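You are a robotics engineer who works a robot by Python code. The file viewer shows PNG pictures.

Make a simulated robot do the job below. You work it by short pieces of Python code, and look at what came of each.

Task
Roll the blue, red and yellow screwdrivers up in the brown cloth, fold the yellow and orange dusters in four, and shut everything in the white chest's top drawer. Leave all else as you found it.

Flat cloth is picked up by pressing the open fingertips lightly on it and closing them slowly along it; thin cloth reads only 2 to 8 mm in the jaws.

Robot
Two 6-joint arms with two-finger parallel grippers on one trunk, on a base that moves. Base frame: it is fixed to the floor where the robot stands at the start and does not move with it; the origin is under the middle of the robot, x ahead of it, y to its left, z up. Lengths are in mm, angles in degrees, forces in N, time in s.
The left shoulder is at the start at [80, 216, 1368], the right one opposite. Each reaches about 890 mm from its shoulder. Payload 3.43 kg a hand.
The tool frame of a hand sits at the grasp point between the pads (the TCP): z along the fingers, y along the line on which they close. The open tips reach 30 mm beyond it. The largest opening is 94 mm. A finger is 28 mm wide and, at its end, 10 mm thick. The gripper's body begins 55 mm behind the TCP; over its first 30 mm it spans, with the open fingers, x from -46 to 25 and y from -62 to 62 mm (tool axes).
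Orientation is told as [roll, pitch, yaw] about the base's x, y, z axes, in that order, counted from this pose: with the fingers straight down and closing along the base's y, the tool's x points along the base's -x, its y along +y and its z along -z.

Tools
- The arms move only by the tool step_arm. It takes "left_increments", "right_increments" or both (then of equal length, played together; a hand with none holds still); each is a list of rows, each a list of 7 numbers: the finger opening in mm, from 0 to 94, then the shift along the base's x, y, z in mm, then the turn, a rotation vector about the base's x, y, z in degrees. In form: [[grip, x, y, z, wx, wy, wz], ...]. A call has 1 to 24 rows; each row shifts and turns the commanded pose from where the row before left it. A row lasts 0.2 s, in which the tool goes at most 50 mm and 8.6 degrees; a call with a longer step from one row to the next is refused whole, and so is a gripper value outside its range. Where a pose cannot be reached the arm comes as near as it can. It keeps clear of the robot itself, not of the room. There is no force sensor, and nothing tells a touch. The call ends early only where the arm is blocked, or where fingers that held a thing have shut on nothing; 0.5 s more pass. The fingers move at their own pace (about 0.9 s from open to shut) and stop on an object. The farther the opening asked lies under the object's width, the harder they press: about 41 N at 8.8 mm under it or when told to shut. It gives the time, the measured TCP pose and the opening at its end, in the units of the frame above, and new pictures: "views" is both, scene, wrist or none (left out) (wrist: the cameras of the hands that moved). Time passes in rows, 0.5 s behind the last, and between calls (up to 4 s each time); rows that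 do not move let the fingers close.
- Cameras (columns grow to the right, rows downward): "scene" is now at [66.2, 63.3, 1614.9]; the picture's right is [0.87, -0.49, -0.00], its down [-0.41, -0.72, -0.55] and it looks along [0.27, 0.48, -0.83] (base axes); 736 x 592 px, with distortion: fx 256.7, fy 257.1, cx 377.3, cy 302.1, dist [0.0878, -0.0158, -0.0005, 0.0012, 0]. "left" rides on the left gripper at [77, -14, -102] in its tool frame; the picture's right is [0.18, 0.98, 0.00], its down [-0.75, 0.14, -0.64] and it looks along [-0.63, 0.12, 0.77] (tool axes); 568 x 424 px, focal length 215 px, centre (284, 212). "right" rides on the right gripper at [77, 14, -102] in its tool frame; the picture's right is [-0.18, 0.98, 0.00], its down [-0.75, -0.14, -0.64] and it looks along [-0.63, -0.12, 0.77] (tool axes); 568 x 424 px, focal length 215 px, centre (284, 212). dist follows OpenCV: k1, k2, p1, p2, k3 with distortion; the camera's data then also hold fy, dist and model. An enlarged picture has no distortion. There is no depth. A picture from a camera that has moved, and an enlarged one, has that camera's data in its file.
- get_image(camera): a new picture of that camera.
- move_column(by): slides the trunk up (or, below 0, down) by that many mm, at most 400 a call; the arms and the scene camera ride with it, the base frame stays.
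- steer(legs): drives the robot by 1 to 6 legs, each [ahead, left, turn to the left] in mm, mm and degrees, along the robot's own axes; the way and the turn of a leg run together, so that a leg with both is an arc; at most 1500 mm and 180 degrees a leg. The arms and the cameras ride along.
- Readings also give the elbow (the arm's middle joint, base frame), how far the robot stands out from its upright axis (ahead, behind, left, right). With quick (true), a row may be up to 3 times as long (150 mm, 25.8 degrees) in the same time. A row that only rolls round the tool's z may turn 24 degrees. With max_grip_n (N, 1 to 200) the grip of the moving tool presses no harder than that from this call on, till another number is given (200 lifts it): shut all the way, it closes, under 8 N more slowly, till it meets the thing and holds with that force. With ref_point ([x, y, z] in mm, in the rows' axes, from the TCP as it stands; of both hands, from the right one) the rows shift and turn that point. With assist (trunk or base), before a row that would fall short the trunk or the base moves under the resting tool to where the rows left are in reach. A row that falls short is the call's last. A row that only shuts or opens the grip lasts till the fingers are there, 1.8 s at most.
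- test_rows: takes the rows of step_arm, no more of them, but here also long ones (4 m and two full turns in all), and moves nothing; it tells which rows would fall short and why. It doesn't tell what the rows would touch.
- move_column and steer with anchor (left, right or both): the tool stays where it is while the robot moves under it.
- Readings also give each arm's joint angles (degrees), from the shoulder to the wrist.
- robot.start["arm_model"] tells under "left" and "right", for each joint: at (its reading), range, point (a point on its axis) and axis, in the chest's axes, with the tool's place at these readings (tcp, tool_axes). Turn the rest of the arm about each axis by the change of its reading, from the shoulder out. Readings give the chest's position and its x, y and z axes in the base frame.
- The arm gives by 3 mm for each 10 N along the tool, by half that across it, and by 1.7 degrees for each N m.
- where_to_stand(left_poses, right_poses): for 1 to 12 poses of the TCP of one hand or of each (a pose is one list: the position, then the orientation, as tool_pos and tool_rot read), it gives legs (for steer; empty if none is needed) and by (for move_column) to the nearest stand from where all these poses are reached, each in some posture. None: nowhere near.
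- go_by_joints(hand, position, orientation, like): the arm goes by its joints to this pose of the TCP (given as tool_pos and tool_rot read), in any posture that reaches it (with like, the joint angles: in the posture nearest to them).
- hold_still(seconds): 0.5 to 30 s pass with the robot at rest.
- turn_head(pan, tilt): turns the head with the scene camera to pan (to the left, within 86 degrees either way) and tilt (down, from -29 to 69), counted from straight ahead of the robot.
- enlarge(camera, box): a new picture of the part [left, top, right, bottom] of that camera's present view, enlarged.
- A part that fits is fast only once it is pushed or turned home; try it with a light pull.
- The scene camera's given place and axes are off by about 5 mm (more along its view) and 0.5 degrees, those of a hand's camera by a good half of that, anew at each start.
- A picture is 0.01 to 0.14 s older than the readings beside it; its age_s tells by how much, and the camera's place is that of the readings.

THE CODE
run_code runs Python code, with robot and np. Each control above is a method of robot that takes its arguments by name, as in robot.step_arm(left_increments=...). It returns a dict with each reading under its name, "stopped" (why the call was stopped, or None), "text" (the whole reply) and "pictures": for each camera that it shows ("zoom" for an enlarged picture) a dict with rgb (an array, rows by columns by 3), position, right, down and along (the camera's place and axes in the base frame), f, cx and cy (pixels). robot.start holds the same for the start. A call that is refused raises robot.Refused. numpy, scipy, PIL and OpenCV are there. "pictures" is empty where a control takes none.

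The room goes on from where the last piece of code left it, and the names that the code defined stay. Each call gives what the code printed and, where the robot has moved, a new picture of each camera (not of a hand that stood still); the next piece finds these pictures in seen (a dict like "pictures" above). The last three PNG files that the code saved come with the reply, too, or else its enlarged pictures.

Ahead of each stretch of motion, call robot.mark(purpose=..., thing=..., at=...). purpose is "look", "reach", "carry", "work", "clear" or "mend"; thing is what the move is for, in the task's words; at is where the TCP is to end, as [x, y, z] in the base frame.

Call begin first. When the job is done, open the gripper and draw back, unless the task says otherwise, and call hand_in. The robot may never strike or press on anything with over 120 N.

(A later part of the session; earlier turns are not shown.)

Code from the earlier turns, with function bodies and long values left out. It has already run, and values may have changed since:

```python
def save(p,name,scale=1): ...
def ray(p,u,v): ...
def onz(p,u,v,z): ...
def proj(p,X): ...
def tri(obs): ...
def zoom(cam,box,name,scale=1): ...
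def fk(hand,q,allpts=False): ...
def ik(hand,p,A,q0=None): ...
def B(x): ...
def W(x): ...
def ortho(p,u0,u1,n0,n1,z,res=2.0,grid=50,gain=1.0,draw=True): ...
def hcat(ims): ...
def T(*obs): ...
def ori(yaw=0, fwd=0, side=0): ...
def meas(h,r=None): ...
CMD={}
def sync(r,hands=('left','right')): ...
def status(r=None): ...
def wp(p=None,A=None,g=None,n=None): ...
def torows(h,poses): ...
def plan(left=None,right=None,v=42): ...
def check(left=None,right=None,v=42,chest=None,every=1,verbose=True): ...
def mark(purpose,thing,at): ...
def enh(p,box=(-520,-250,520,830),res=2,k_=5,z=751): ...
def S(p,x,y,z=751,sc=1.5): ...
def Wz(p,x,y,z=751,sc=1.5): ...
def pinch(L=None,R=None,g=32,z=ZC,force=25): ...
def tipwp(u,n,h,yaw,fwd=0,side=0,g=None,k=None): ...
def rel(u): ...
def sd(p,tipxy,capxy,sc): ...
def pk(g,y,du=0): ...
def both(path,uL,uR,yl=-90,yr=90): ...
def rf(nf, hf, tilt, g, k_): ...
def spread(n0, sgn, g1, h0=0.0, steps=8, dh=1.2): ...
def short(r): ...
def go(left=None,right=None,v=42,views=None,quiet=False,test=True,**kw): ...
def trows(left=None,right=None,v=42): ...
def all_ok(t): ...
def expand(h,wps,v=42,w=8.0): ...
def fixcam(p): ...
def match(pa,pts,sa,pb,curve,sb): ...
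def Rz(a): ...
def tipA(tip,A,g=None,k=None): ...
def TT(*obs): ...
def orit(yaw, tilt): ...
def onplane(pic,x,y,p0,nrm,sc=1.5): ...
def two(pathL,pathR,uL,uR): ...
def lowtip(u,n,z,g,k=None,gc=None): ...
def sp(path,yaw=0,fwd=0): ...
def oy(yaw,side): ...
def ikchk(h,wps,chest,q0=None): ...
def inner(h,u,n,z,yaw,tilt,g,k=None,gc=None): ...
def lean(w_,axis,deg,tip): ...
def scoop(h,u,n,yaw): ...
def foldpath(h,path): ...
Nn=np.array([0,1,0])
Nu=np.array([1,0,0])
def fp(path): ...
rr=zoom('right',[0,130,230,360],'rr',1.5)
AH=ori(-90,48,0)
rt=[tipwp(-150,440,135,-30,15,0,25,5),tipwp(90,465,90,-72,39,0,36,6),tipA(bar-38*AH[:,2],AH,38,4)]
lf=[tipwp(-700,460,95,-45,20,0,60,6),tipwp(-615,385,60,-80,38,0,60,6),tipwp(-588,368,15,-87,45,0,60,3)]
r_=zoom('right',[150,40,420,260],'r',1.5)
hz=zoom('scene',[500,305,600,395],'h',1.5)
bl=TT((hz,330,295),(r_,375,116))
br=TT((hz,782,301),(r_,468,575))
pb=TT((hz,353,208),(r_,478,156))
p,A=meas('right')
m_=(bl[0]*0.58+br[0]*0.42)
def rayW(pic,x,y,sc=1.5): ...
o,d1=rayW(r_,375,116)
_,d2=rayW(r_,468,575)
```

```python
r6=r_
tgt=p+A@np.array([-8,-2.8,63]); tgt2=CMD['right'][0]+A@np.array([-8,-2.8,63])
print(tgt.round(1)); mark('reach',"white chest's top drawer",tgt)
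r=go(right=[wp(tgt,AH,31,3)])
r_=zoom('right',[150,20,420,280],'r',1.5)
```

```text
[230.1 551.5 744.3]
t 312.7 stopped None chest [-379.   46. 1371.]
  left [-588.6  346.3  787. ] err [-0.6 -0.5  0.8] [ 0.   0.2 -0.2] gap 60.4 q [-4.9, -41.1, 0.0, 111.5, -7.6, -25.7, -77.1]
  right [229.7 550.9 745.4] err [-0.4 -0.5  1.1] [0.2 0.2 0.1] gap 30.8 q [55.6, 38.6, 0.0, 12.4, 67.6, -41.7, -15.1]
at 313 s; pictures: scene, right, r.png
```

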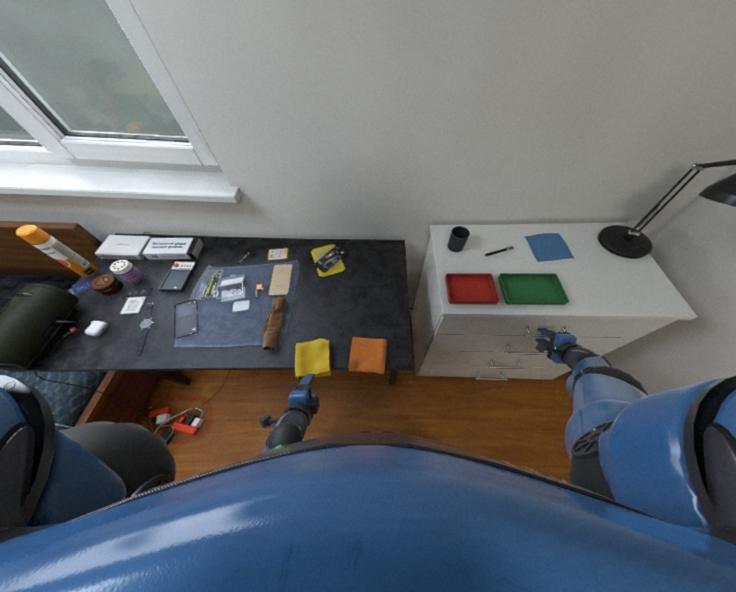

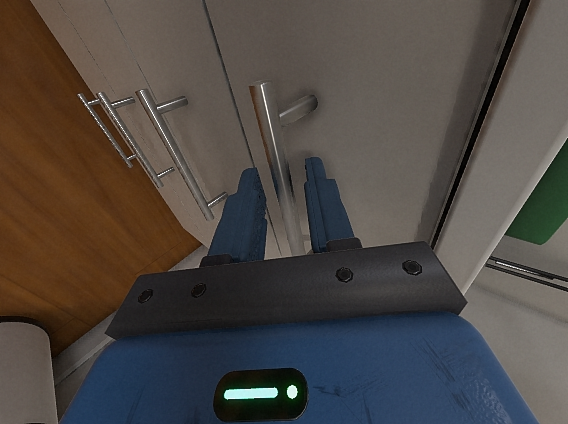

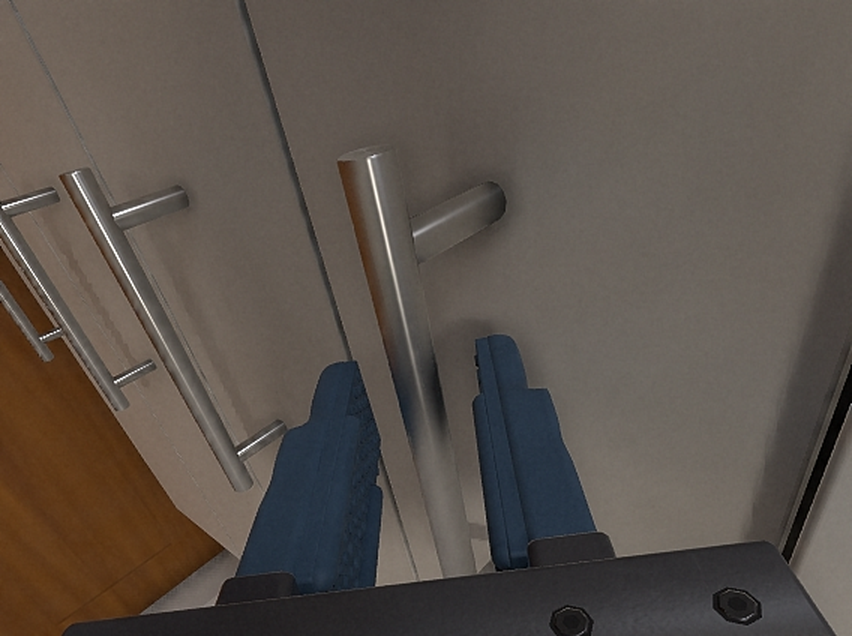

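```python
p,A=meas('right'); o,d=rayW(r_,366,156)
for uu in (160,168): X=onplane(r_,366,156,np.array([uu,0,0]),Nu); print(uu,X.round(1),(A.T@(X-p)).round(1))
print(TT((r6,478,156),(r_,494,200)),TT((rr,24,482),(r_,494,200)))
# width of the bar at its end in both views
def ang(pic,a,b): return np.arccos(rayW(pic,*a)[1]@rayW(pic,*b)[1])
w1,w2=ang(r6,(353,120),(398,112)),ang(r_,(337,161),(395,151)); o1,d1=rayW(r6,375,116); base=(o-o1)@d1
D2=base*w1/(w2-w1); print('dist',D2,'diam',D2*w2,(A.T@(o+d*D2-p)).round(1))
```

```text
160 [160.  520.8 782.3] [ 69.9   7.3 -46.8]
168 [168.  559.4 737.9] [61.6 -0.  11.6]
(array([186.1, 594.5, 739.5]), [0.2, 0.2]) (array([189.5, 606. , 731.3]), [0.4, 0.4])
dist 117.4364911107155 diam 11.234239793749053 [61.3 -0.3 13.7]
at 313 s; pictures: none, as the robot has not moved
```

```python
H0=CMD['right'][0].copy()
mark('work',"white chest's top drawer",H0+[-1.4,-260,0])
r=go(right=[wp(g=0,n=1),wp(n=2),wp(H0+[0,-12,0],n=2)],max_grip_n=200)
r=go(right=[wp(H0+[-0.2,-35,0],n=1),wp(H0+[-1.2,-235,0],n=6),wp(H0+[-1.4,-260,0],n=2)])
c=zoom('scene',[400,285,700,440],'c',1.5)
```

```text
t 314.6 stopped None chest [-379.   47. 1371.]
  left [-588.8  346.9  786.7] err [-0.8  0.1  0.5] [-0.1  0.2 -0.2] gap 60.4 q [-4.9, -41.1, 0.0, 111.5, -7.6, -25.7, -77.1]
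  right [229.8 542.8 745.1] err [-0.3  3.3  0.8] [ 0.1  0.3 -0. ] gap 11.8 q [56.6, 32.7, 0.0, 24.5, 61.5, -45.1, -7.3]
t 317.0 stopped None chest [-380.   46. 1371.]
  left [-589.   346.3  786.7] err [-1.  -0.5  0.5] [ 0.   0.1 -0.2] gap 60.4 q [-4.9, -41.1, 0.0, 111.5, -7.6, -25.7, -77.2]
  right [227.6 291.8 745.3] err [-1.1  0.4  1. ] [ 0.4  0.4 -0. ] gap 11.8 q [88.5, 11.1, 0.0, 59.5, 50.3, -76.2, -13.4]
at 317 s; pictures: scene, right, c.png
```

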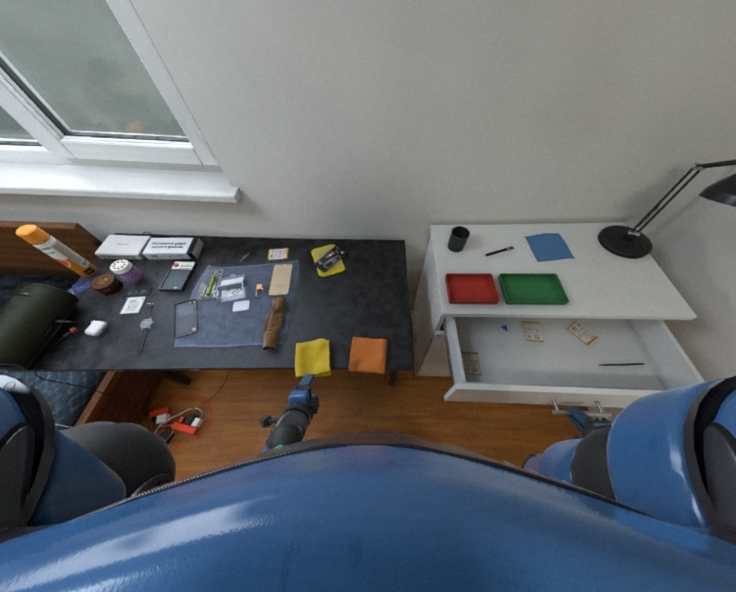

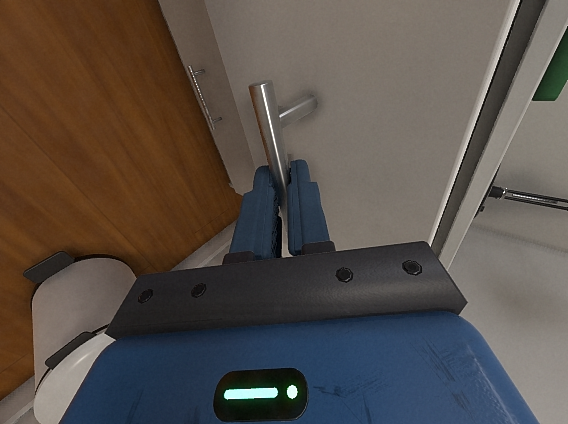

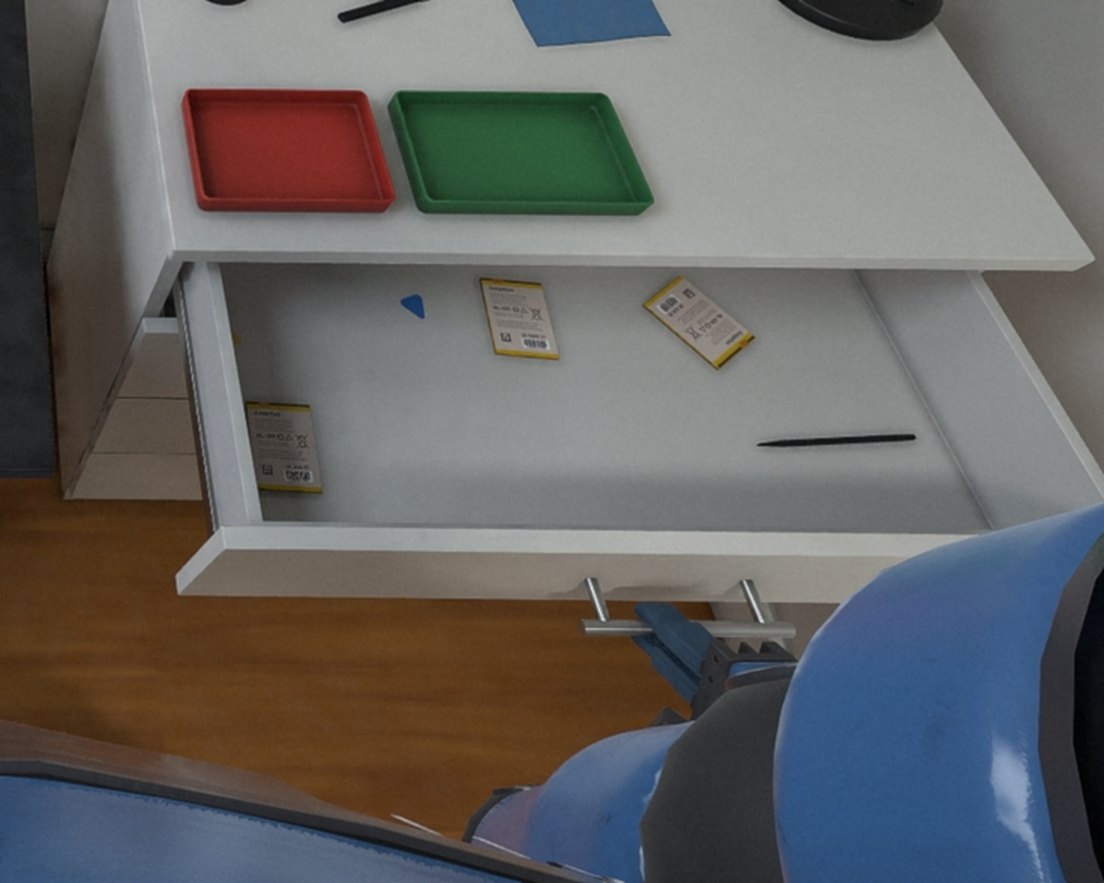

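```python
print('front top inner/outer',[S(c,x,y,822).round(0) for x,y in [(222,528),(226,548),(900,535),(880,554)]])
print('front bottom',[onplane(c,178,595,np.array([0,338,0]),Nn).round(0)])
print('right wall top',[S(c,x,y,z).round(0) for z in (790,805) for x,y in [(968,272),(1100,500)]])
print('left wall top',[S(c,x,y,z).round(0) for z in (790,805) for x,y in [(222,265),(262,520),(207,265),(248,520)]])
for z in (670,685,700): print(z,'right floor edge',S(c,860,275,z).round(0),S(c,988,522,z).round(0),'bat',S(c,481,279,z).round(0),S(c,497,355,z).round(0),S(c,560,358,z).round(0))
im=ortho(c,-160,660,300,760,682,res=1.4,grid=50,gain=1.2); im.save('oo.png')
```

```text
front top inner/outer [array([-141.,  359.,  822.]), array([-141.,  344.,  822.]), array([368., 356., 822.]), array([346., 342., 822.])]
front bottom [array([-149.,  338.,  677.])]
right wall top [array([577., 599., 790.]), array([572., 393., 790.]), array([560., 591., 805.]), array([554., 388., 805.])]
left wall top [array([-96., 603., 790.]), array([-99., 374., 790.]), array([-109.,  603.,  790.]), array([-111.,  374.,  790.]), array([-101.,  595.,  805.]), array([-104.,  370.,  805.]), array([-114.,  595.,  805.]), array([-115.,  370.,  805.])]
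670 right floor edge [602. 660. 670.] [596. 408. 670.] bat [209. 654. 670.] [201. 569. 670.] [262. 566. 670.]
685 right floor edge [587. 652. 685.] [581. 404. 685.] bat [200. 646. 685.] [192. 562. 685.] [252. 560. 685.]
700 right floor edge [571. 644. 700.] [565. 400. 700.] bat [191. 638. 700.] [183. 556. 700.] [242. 553. 700.]
at 317 s; pictures: oo.png
```

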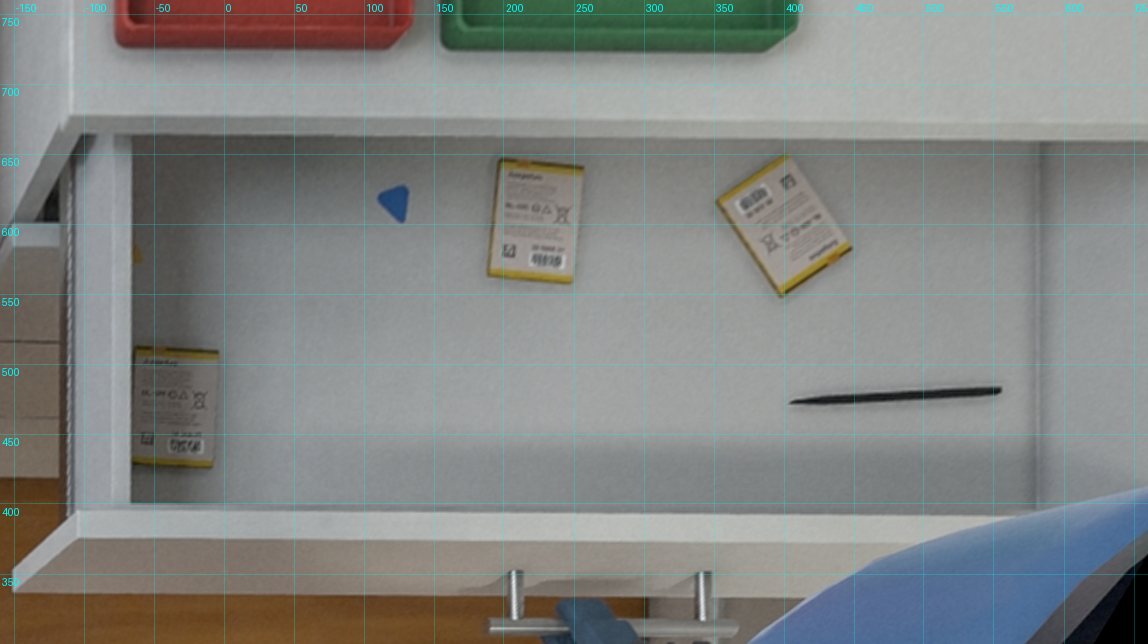

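```python
def lowt(A,u,n,z,g,k=None,gc=None):
    yv=A[:,1]*np.sign(A[2,1]); return tipA(np.array([u,n,z],float)+yv*g/2,A,g if gc is None else gc,k)
AY=ori(-87,55,0); AO=ori(-94,52,0)
AY=Rz(4)@ori(-90,55,0); AO=Rz(-4)@ori(-90,52,0)
Hc=CMD['right'][0].copy()
rt=[wp(g=32,n=1),wp(n=1),wp(Hc-AH[:,2]*42,n=2),tipwp(190,290,125,-90,45,0,40,3),tipwp(-120,400,135,-90,42,0,50,7),tipwp(-330,392,85,-92,47,0,60,5),lowt(AO,-390,362,738,62,3)]
lf=[wp(n=12),lowt(AY,-600,375,724,72,4),lowt(AY,-602,420,724,72,3),lowt(AY,-602,421,748,60,3)]
check(lf,rt); t_=trows(lf,rt)
```

```text
left 22 rows; bad [] min [ -6. -41.   0.  99. -39. -26. -75.] max [ -3. -31.   0. 111.  -9. -12. -46.] maxstep 12.0
right 22 rows; bad [(20, 7), (21, 22)] min [-69. -40.   0.  59. -49. -99. -14.] max [ 93.  11.   0. 134.  50. -49. 172.] maxstep 29.0
22 right hand would fall short: row 10, 11, 12, 13, 14, 15, 16, 17, 18, 19, 20, 21, 22 (row 10: the arm would meet the robot's body; short by 44.0 mm and 0.0 degrees; no clear posture reaches the last pose from here; it does with the base -71.0 mm ahead and 71.0 to the left; it does with the tool turned by [-24.0, 17.0, 0.0] degrees about the base axes; with assist the robot looks for a place from which the rows are in reach)
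at 317 s; pictures: scene
```

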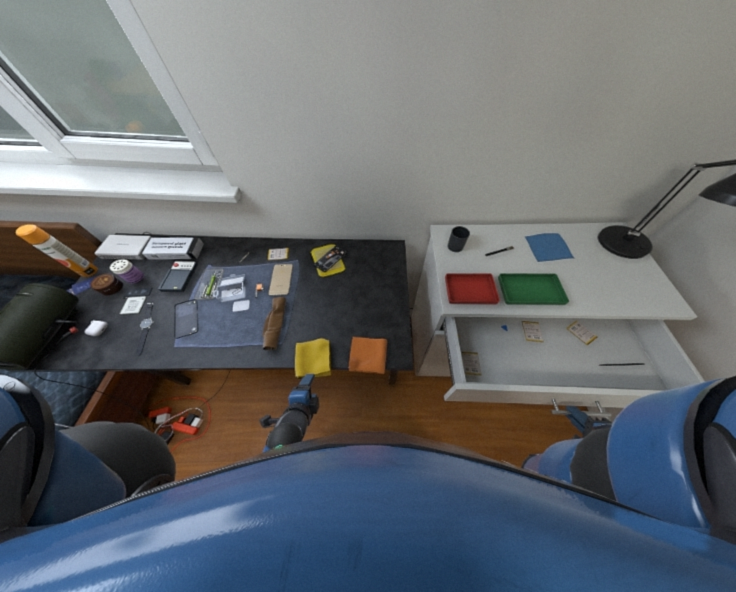

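```python
AY=Rz(4)@ori(-90,52,0); AO=Rz(-4)@ori(90,50,0)
rt=[wp(g=32,n=1),wp(n=1),wp(Hc-AH[:,2]*42,n=2),tipwp(225,300,130,-62,42,0,40,4),tipwp(120,440,150,-15,35,0,45,6),tipwp(-150,470,140,40,36,0,55,7),tipwp(-340,410,80,76,43,0,62,5),lowt(AO,-392,368,738,62,3)]
lf=[wp(n=16),lowt(AY,-600,375,722,76,4),lowt(AY,-602,420,722,76,3),lowt(AY,-602,421,748,62,3)]
check(lf,rt)
ps,n=plan(lf,rt); print(n)
# test in one go with the short first rows merged
a={h+'_increments':torows(h,ps[h][3::2][:24]) for h in ps}; print(robot.test_rows(**a)['text'])
```

```text
left 29 rows; bad [] min [ -6. -41.   0. 101. -24. -26. -75.] max [ -2. -31.   0. 111.  -9. -16. -61.] maxstep 5.0
right 29 rows; bad [] min [-71. -28.   0.  59. -51. -99. -49.] max [ 93.  11.   0. 130.  50. -63.  -1.] maxstep 13.0
29
right hand would fall short: row 8, 9, 10, 11, 12, 13 (row 8: the arm would meet the robot's body; short by 41.0 mm and 8.0 degrees; no clear posture reaches the last pose from here; it does with the base 0.0 mm ahead and 100.0 to the left; it does with the tool turned by [-12.0, 9.0, 1.0] degrees about the base axes; with assist the robot looks for a place from which the rows are in reach)
at 317 s; pictures: scene
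```

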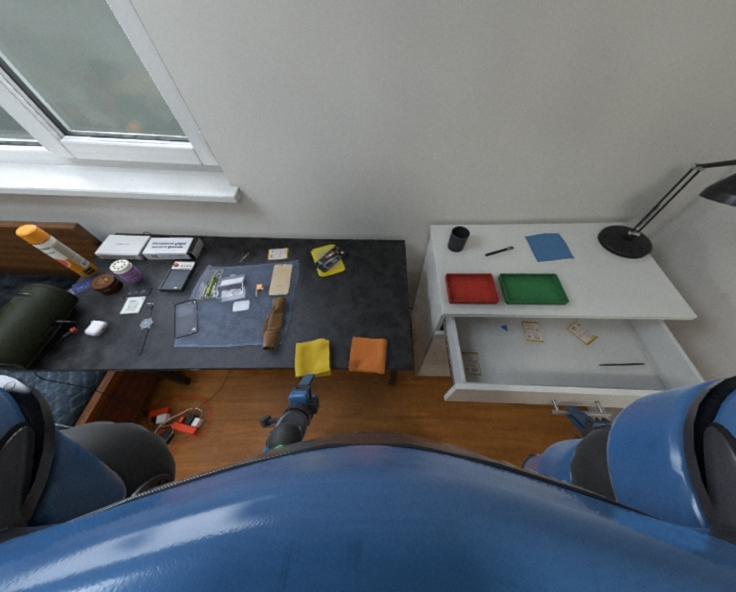

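```python
rt=[wp(g=32,n=1),wp(n=1),wp(Hc-AH[:,2]*42,n=2),tipwp(225,310,125,-64,38,0,40,4),tipwp(110,480,130,-20,20,0,45,6),tipwp(-150,490,120,32,20,0,55,7),tipwp(-330,420,75,70,38,0,62,5),lowt(AO,-392,368,738,62,3)]
check(lf,rt)
ps,n=plan(lf,rt); print(n)
a={h+'_increments':torows(h,ps[h][3::2][:23]+[ps[h][-1]]) for h in ps}; print(robot.test_rows(**a)['text'])
```

```text
left 29 rows; bad [] min [ -6. -41.   0. 101. -24. -26. -75.] max [ -2. -31.   0. 111.  -9. -16. -61.] maxstep 5.0
right 29 rows; bad [] min [-71. -22.   0.  59. -51. -98. -35.] max [ 93.  11.   0. 123.  50. -70.  -1.] maxstep 11.0
29
right hand would fall short: row 13, 14 (row 13: the arm would meet the robot's body; short by 8.0 mm and 2.0 degrees; no clear posture reaches the last pose from here; it does with the base 0.0 mm ahead and 100.0 to the left; it does with the tool turned by [-5.0, 12.0, 8.0] degrees about the base axes; with assist the robot looks for a place from which the rows are in reach)
at 317 s; pictures: scene
```

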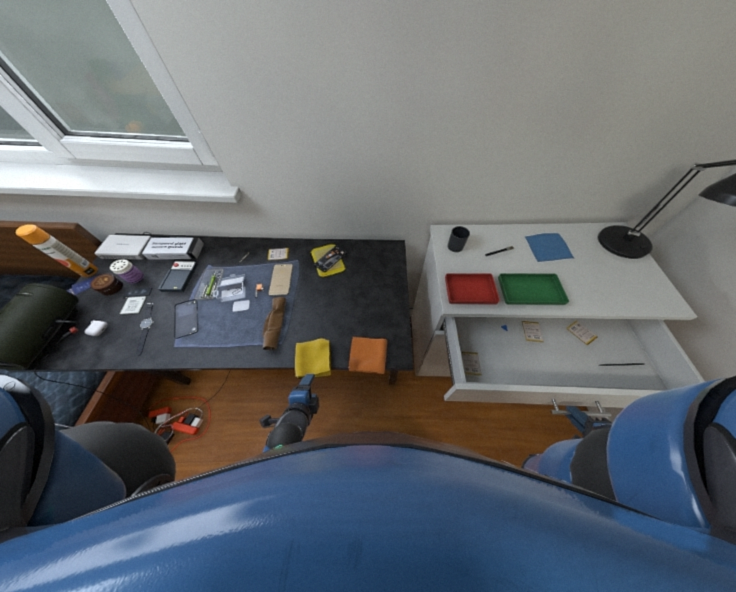

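```python
AO=Rz(-4)@ori(90,45,0)
rt[-1]=lowt(AO,-392,386,744,62,3)
ps,n=plan(lf,rt)
a={h+'_increments':torows(h,ps[h][3::2][:23]+[ps[h][-1]]) for h in ps}; t_=robot.test_rows(**a); print(t_['text'])
if 'every row' in t_['text']:
    mark('reach','yellow and orange dusters',rt[-1]['p'])
    r=go(lf,rt)
    r_=zoom('right',[190,80,380,260],'r',1.5); l=zoom('left',[190,60,400,260],'l',1.5); t=zoom('scene',[285,325,415,405],'t',1.5)
```

```text
right hand would fall short: row 14 (row 14: the arm would meet the robot's body; short by 11.0 mm and 2.0 degrees; no clear posture reaches the last pose from here; it does with the base 0.0 mm ahead and 100.0 to the left; it does with the tool turned by [-12.0, 9.0, 0.0] degrees about the base axes; with assist the robot looks for a place from which the rows are in reach)
at 317 s; pictures: scene
```

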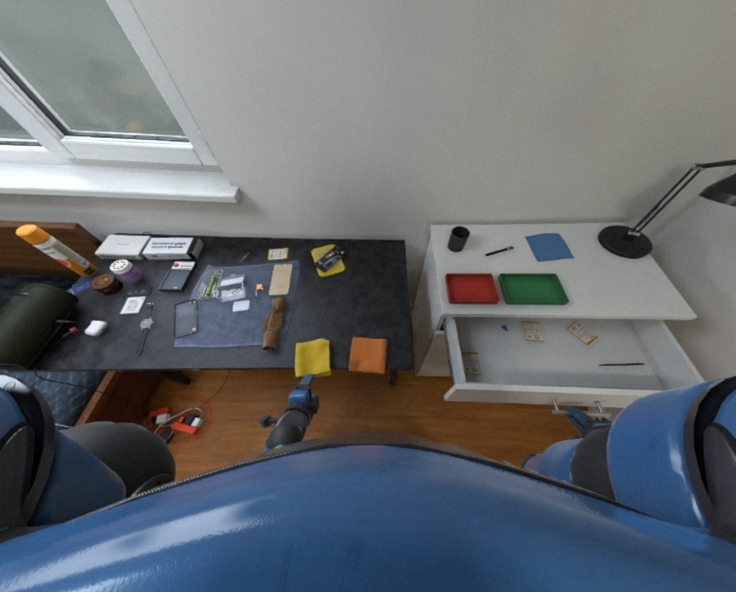

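```python
AO=Rz(-4)@ori(90,48,0)
rt=[wp(g=32,n=1),wp(n=1),wp(Hc-AH[:,2]*42,n=2),tipwp(225,310,125,-64,38,0,40,4),tipwp(110,480,130,-20,20,0,45,6),tipwp(-150,490,120,32,20,0,55,7),tipwp(-310,460,85,68,36,0,62,5),lowt(AO,-390,425,772,62,3)]
mark('reach','orange duster',rt[-1]['p']-[0,40,0])
r=go(right=rt)
r=robot.steer(legs=[[-40,0,0]]); sync(r); status()
r_=zoom('right',[190,80,380,260],'r',1.5); l=zoom('left',[190,60,400,260],'l',1.5); t=zoom('scene',[285,315,415,395],'t',1.5)
```

```text
t 324.4 stopped None chest [-379.   46. 1371.]
  left [-588.5  346.3  786.9] err [-0.5 -0.5  0.7] [ 0.   0.2 -0.2] gap 60.4 q [-4.9, -41.1, 0.0, 111.5, -7.6, -25.7, -77.2]
  right [-390.1  422.7  816.5] err [-0.  -0.8  1.4] [ 0.   0.1 -0.1] gap 61.8 q [-58.5, -11.7, 0.0, 98.6, -45.5, -67.8, -16.5]
t 325.9 stopped None chest [-379.    3. 1371.]
  left [-588.6  304.3  787.5] err [0. 0. 0.] [0. 0. 0.] gap 60.4 q [-4.9, -41.1, 0.0, 111.5, -7.6, -25.7, -77.1]
  right [-389.8  380.8  817.3] err [0. 0. 0.] [0. 0. 0.] gap 61.8 q [-58.4, -11.8, 0.0, 98.7, -45.3, -67.8, -16.6]
at 326 s; pictures: scene, right, left, r.png, l.png, t.png
```

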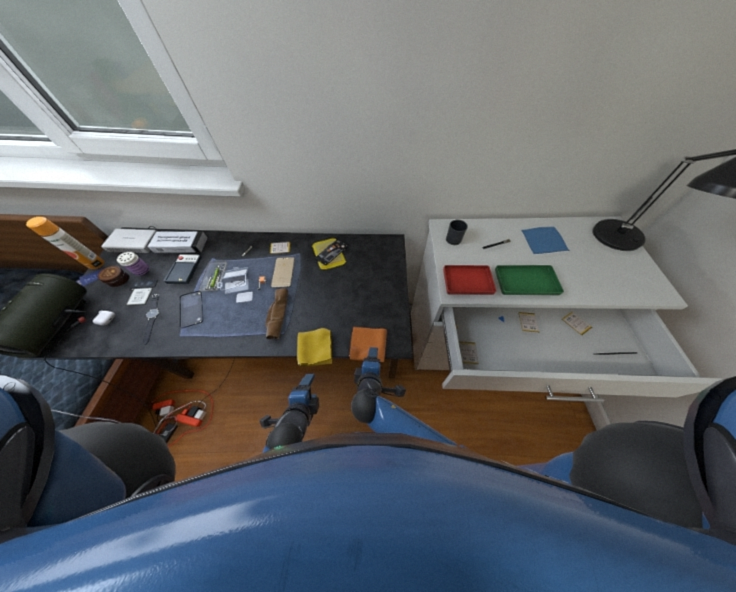

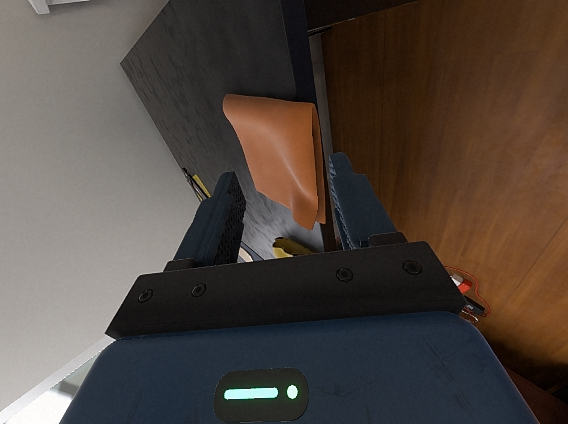

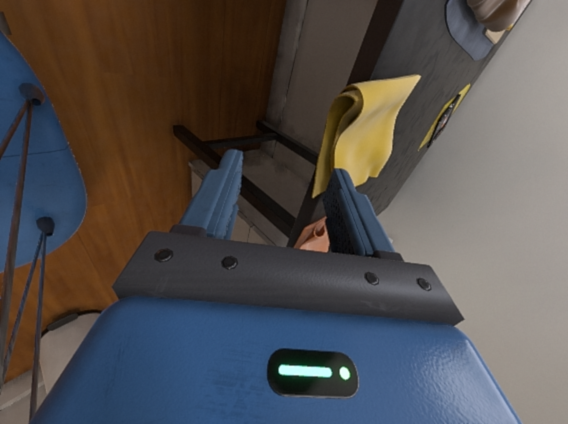

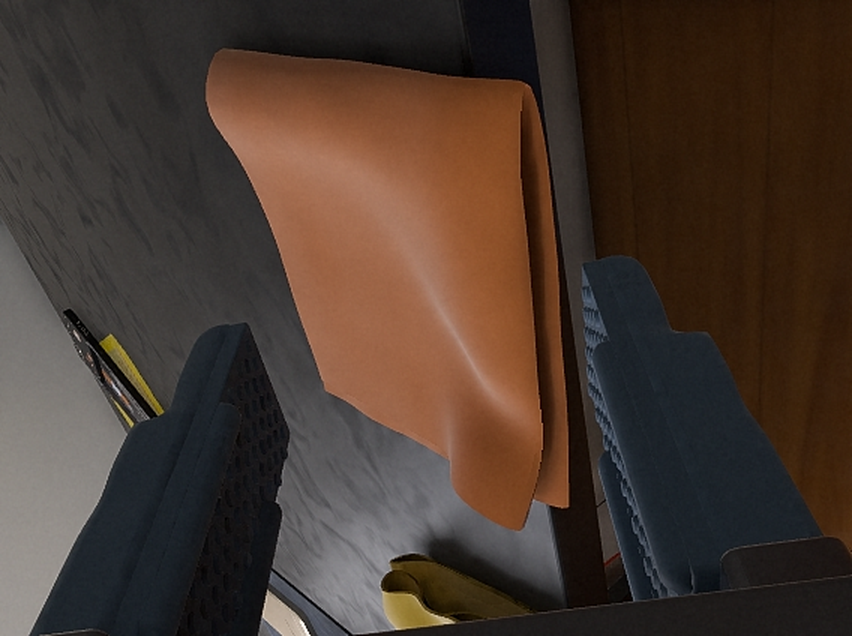

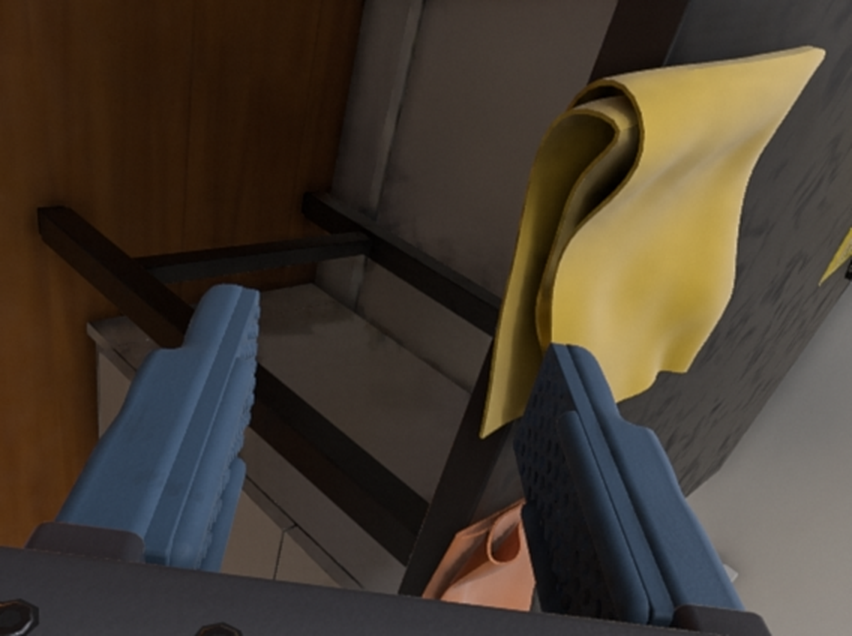

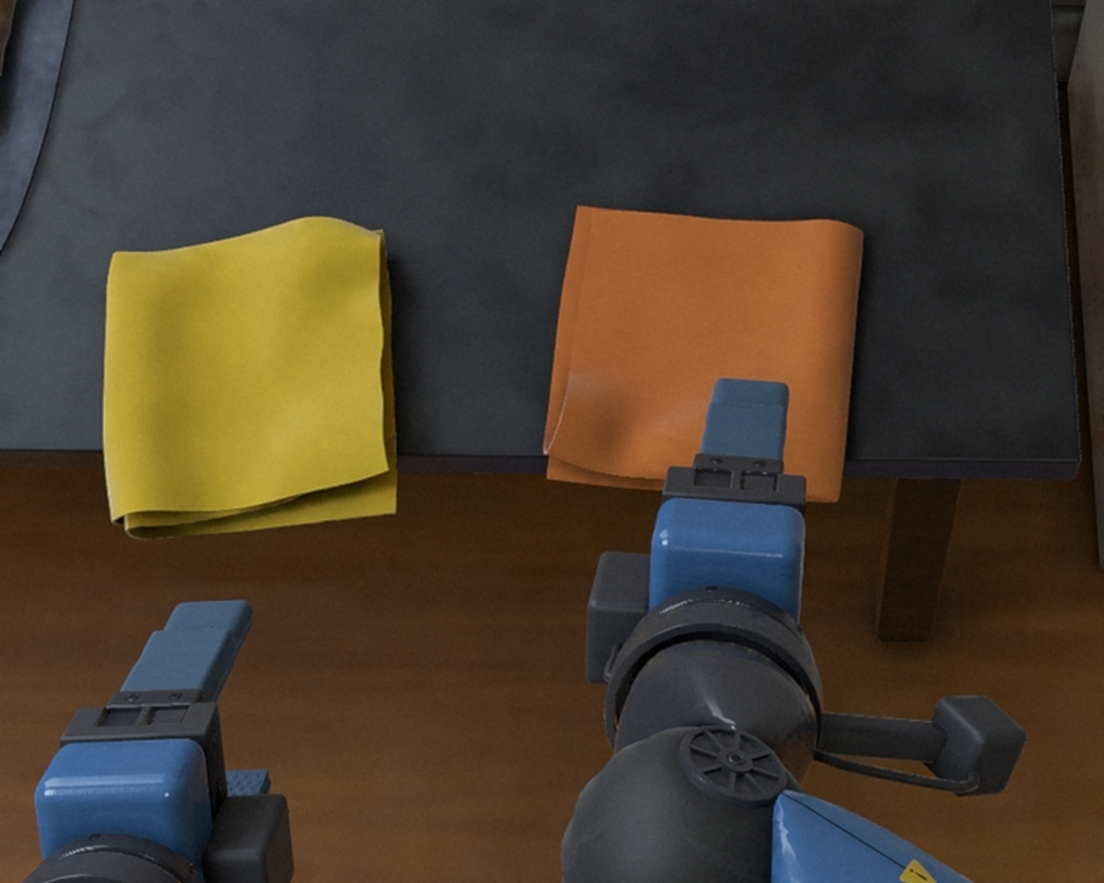

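```python
print('table edge R',Wz(r_,462,10,750).round(1),Wz(r_,566,600,750).round(1),' L',Wz(l,686,5,750).round(1),Wz(l,668,55,750).round(1))
print('scene edge',S(t,450,456,750).round(1),S(t,1000,461,750).round(1))
print('orange corner',TT((t,838,500),(r_,527,84)),'bottom-left',TT((t,547,478),(r_,569,507)),'top-left',TT((t,545,453),(r_,522,528)))
for z in (752,756): print('bottom edge',[Wz(r_,x,y,z).round(0) for x,y in [(548,150),(559,250),(566,380)]])
for z in (760,765): print('top edge',[Wz(r_,x,y,z).round(0) for x,y in [(520,150),(528,270),(538,380)]])
print('yellow B',TT((t,396,512),(l,482,437)))
for z in (748,752): print('yellow bottom edge',[Wz(l,x,y,z).round(0) for x,y in [(528,180),(513,260),(497,340)]])
print([S(t,x,y,z).round(0) for x,y,z in [(140,538,752),(260,527,752),(250,507,764),(115,520,765)]])
```

```text
table edge R [-339.5  425.2  750. ] [-522.4  426.2  750. ]  L [-665.   428.6  750. ] [-653.7  430.5  750. ]
scene edge [-513.6  426.4  750. ] [-287.3  425.3  750. ]
orange corner (array([-355.9,  407.3,  751.1]), [2.5, 2.5]) bottom-left (array([-476.5,  417.1,  748.6]), [1.6, 1.6]) top-left (array([-476.1,  422.2,  764.2]), [1.8, 1.8])
bottom edge [array([-367.,  405.,  752.]), array([-389.,  405.,  752.]), array([-425.,  409.,  752.])]
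bottom edge [array([-365.,  401.,  756.]), array([-387.,  402.,  756.]), array([-421.,  405.,  756.])]
top edge [array([-364.,  405.,  760.]), array([-390.,  408.,  760.]), array([-421.,  411.,  760.])]
top edge [array([-362.,  400.,  765.]), array([-387.,  403.,  765.]), array([-416.,  406.,  765.])]
yellow B (array([-536.9,  399. ,  755.9]), [0.6, 0.6])
yellow bottom edge [array([-622.,  385.,  748.]), array([-599.,  392.,  748.]), array([-571.,  400.,  748.])]
yellow bottom edge [array([-623.,  379.,  752.]), array([-601.,  385.,  752.]), array([-575.,  393.,  752.])]
[array([-635.,  391.,  752.]), array([-587.,  395.,  752.]), array([-589.,  400.,  764.]), array([-642.,  394.,  765.])]
at 326 s; pictures: none, as the robot has not moved
```

```python
AY=Rz(3)@ori(-90,52,0); AO=Rz(-2)@ori(90,51,0)
lf=[lowt(AY,-598,372,721,76,3),lowt(AY,-600,421,721,76,2),lowt(AY,-600,423,736,68,1),lowt(AY,-600,424,748,52,1),lowt(AY,-600,424.5,749,42,1,26),lowt(AY,-600,425,750,28,1,10),lowt(AY,-600,425,751,14,1,0),lowt(AY,-600,425,752,9,1,0),wp(n=2)]
rt=[lowt(AO,-395,392,730,64,3),lowt(AO,-397,420.5,728,64,2),lowt(AO,-397,422,738,58,1),lowt(AO,-397,423,748,46,1),lowt(AO,-397,423,749,38,1,22),lowt(AO,-397,423.5,750,25,1,8),lowt(AO,-397,423.5,751,12,1,0),lowt(AO,-397,423.5,752,8,1,0),wp(n=2)]
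check(lf,rt); mark('reach','yellow and orange dusters',rt[-2]['p'])
r=go(lf,rt,max_grip_n=22)
r_=zoom('right',[190,60,380,240],'r',1.5); l=zoom('left',[190,40,400,240],'l',1.5); t=zoom('scene',[285,315,415,395],'t',1.5)
```

```text
left 13 rows; bad [] min [ -4. -38.   0.  97. -14. -24. -80.] max [ -1. -24.   0. 108.  -8. -18. -74.] maxstep 4.0
right 13 rows; bad [] min [-58. -11.   0.  84. -52. -65. -14.] max [-54.  -7.   0.  95. -47. -56.  -9.] maxstep 4.0
t 329.6 stopped None chest [-379.    6. 1371.]
  left [-599.   406.4  773.3] err [-0.1  2.3 -0.7] [-0.3 -0.  -0. ] gap 13.5 q [-1.9, -27.0, 0.0, 99.5, -10.3, -21.2, -77.5]
  right [-398.2  403.8  773.7] err [-0.5  1.1 -0.3] [-0.2 -0.2 -0. ] gap 4.0 q [-56.5, -8.2, 0.0, 85.9, -51.2, -58.3, -10.9]
at 330 s; pictures: scene, right, left, r.png, l.png, t.png
```

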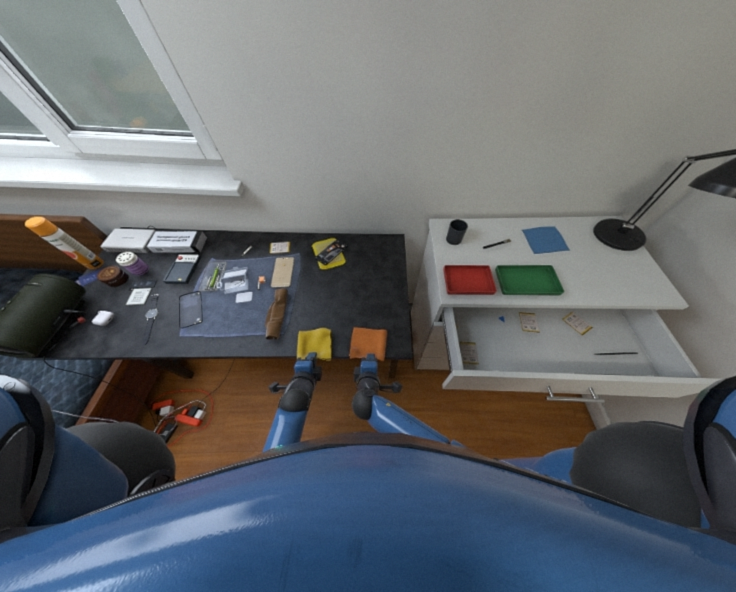

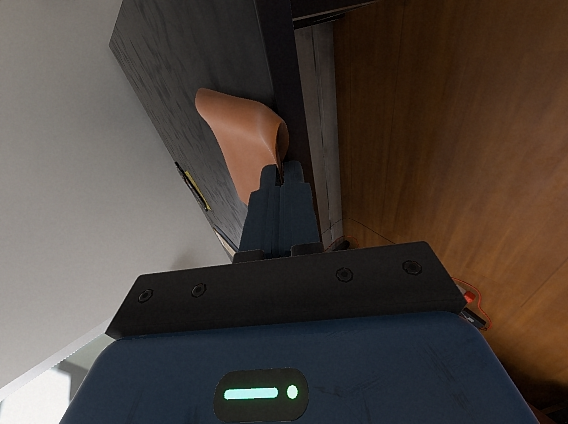

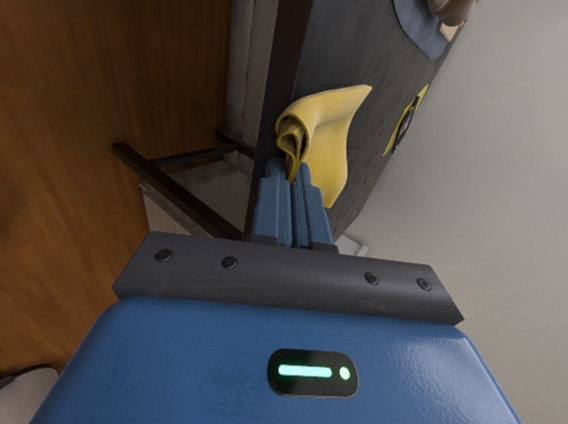

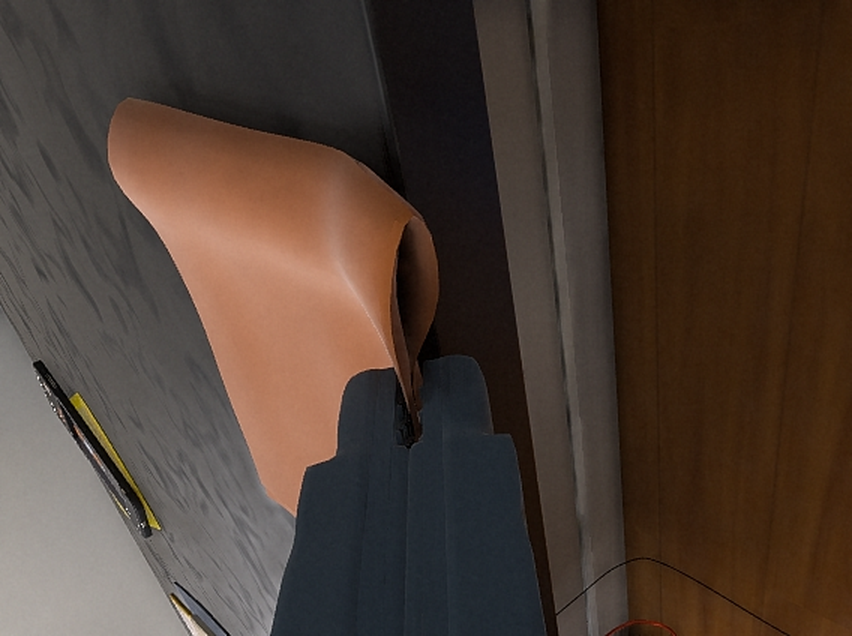

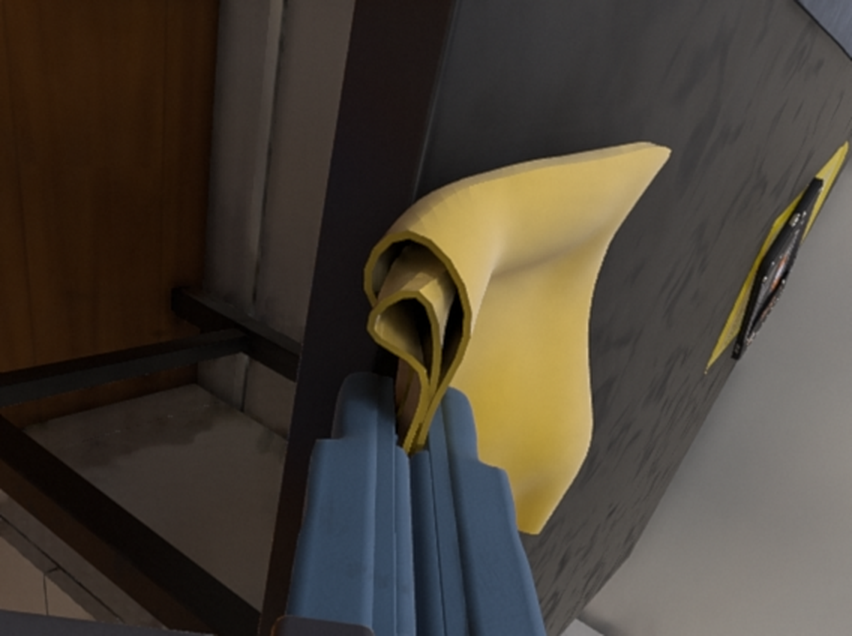

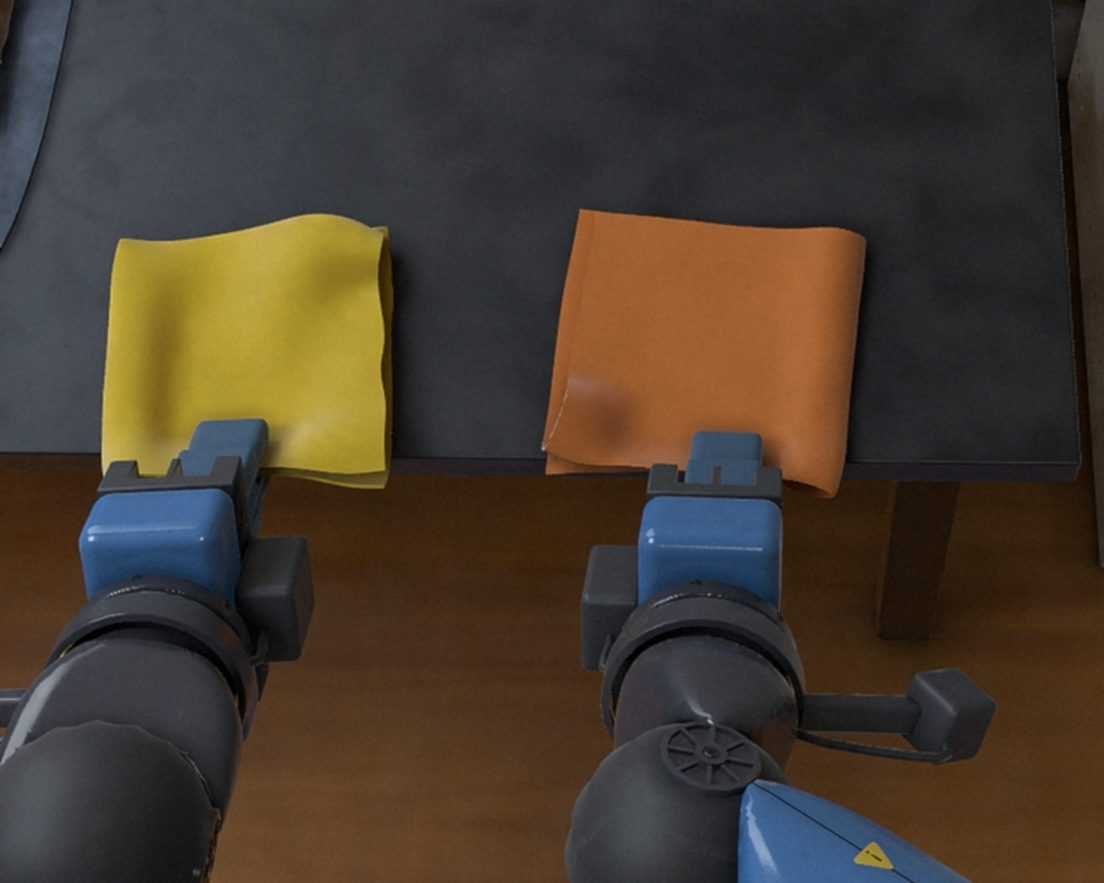

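```python
lf=[tipA([-598,432,790],AY,0,2),tipA([-560,470,900],Rz(-12)@ori(-90,47,0),0,4)]
rt=[tipA([-397,430,790],AO,0,2),tipA([-340,480,900],Rz(-12)@ori(90,47,0),0,4)]
check(lf,rt); mark('carry','yellow and orange dusters',rt[-1]['p'])
r=go(lf,rt)
r_=zoom('right',[190,40,420,260],'r',1.5); l=zoom('left',[160,40,400,260],'l',1.5); t=zoom('scene',[285,295,435,395],'t',1.5)
```

```text
left 6 rows; bad [] min [  -3.  -29.    0.  103.  -10.  -58. -104.] max [  0. -22.   0. 126.  11. -24. -78.] maxstep 10.0
right 6 rows; bad [] min [-56. -10.   0.  90. -50. -78. -36.] max [-43.  -7.   0. 113. -38. -60. -14.] maxstep 6.0
t 332.1 stopped None chest [-379.    6. 1371.]
  left [-564.6  450.3  920.3] err [-0.   1.8 -0.2] [-0.1 -0.2 -0.2] gap 4.4 q [0.3, -21.5, 0.0, 125.5, 11.1, -58.2, -104.5]
  right [-344.4  460.   920. ] err [ 0.1  1.5 -0.5] [-0.2  0.1  0. ] gap 3.2 q [-42.8, -6.6, 0.0, 113.0, -37.6, -77.9, -36.4]
at 333 s; pictures: scene, right, left, r.png, l.png, t.png
```

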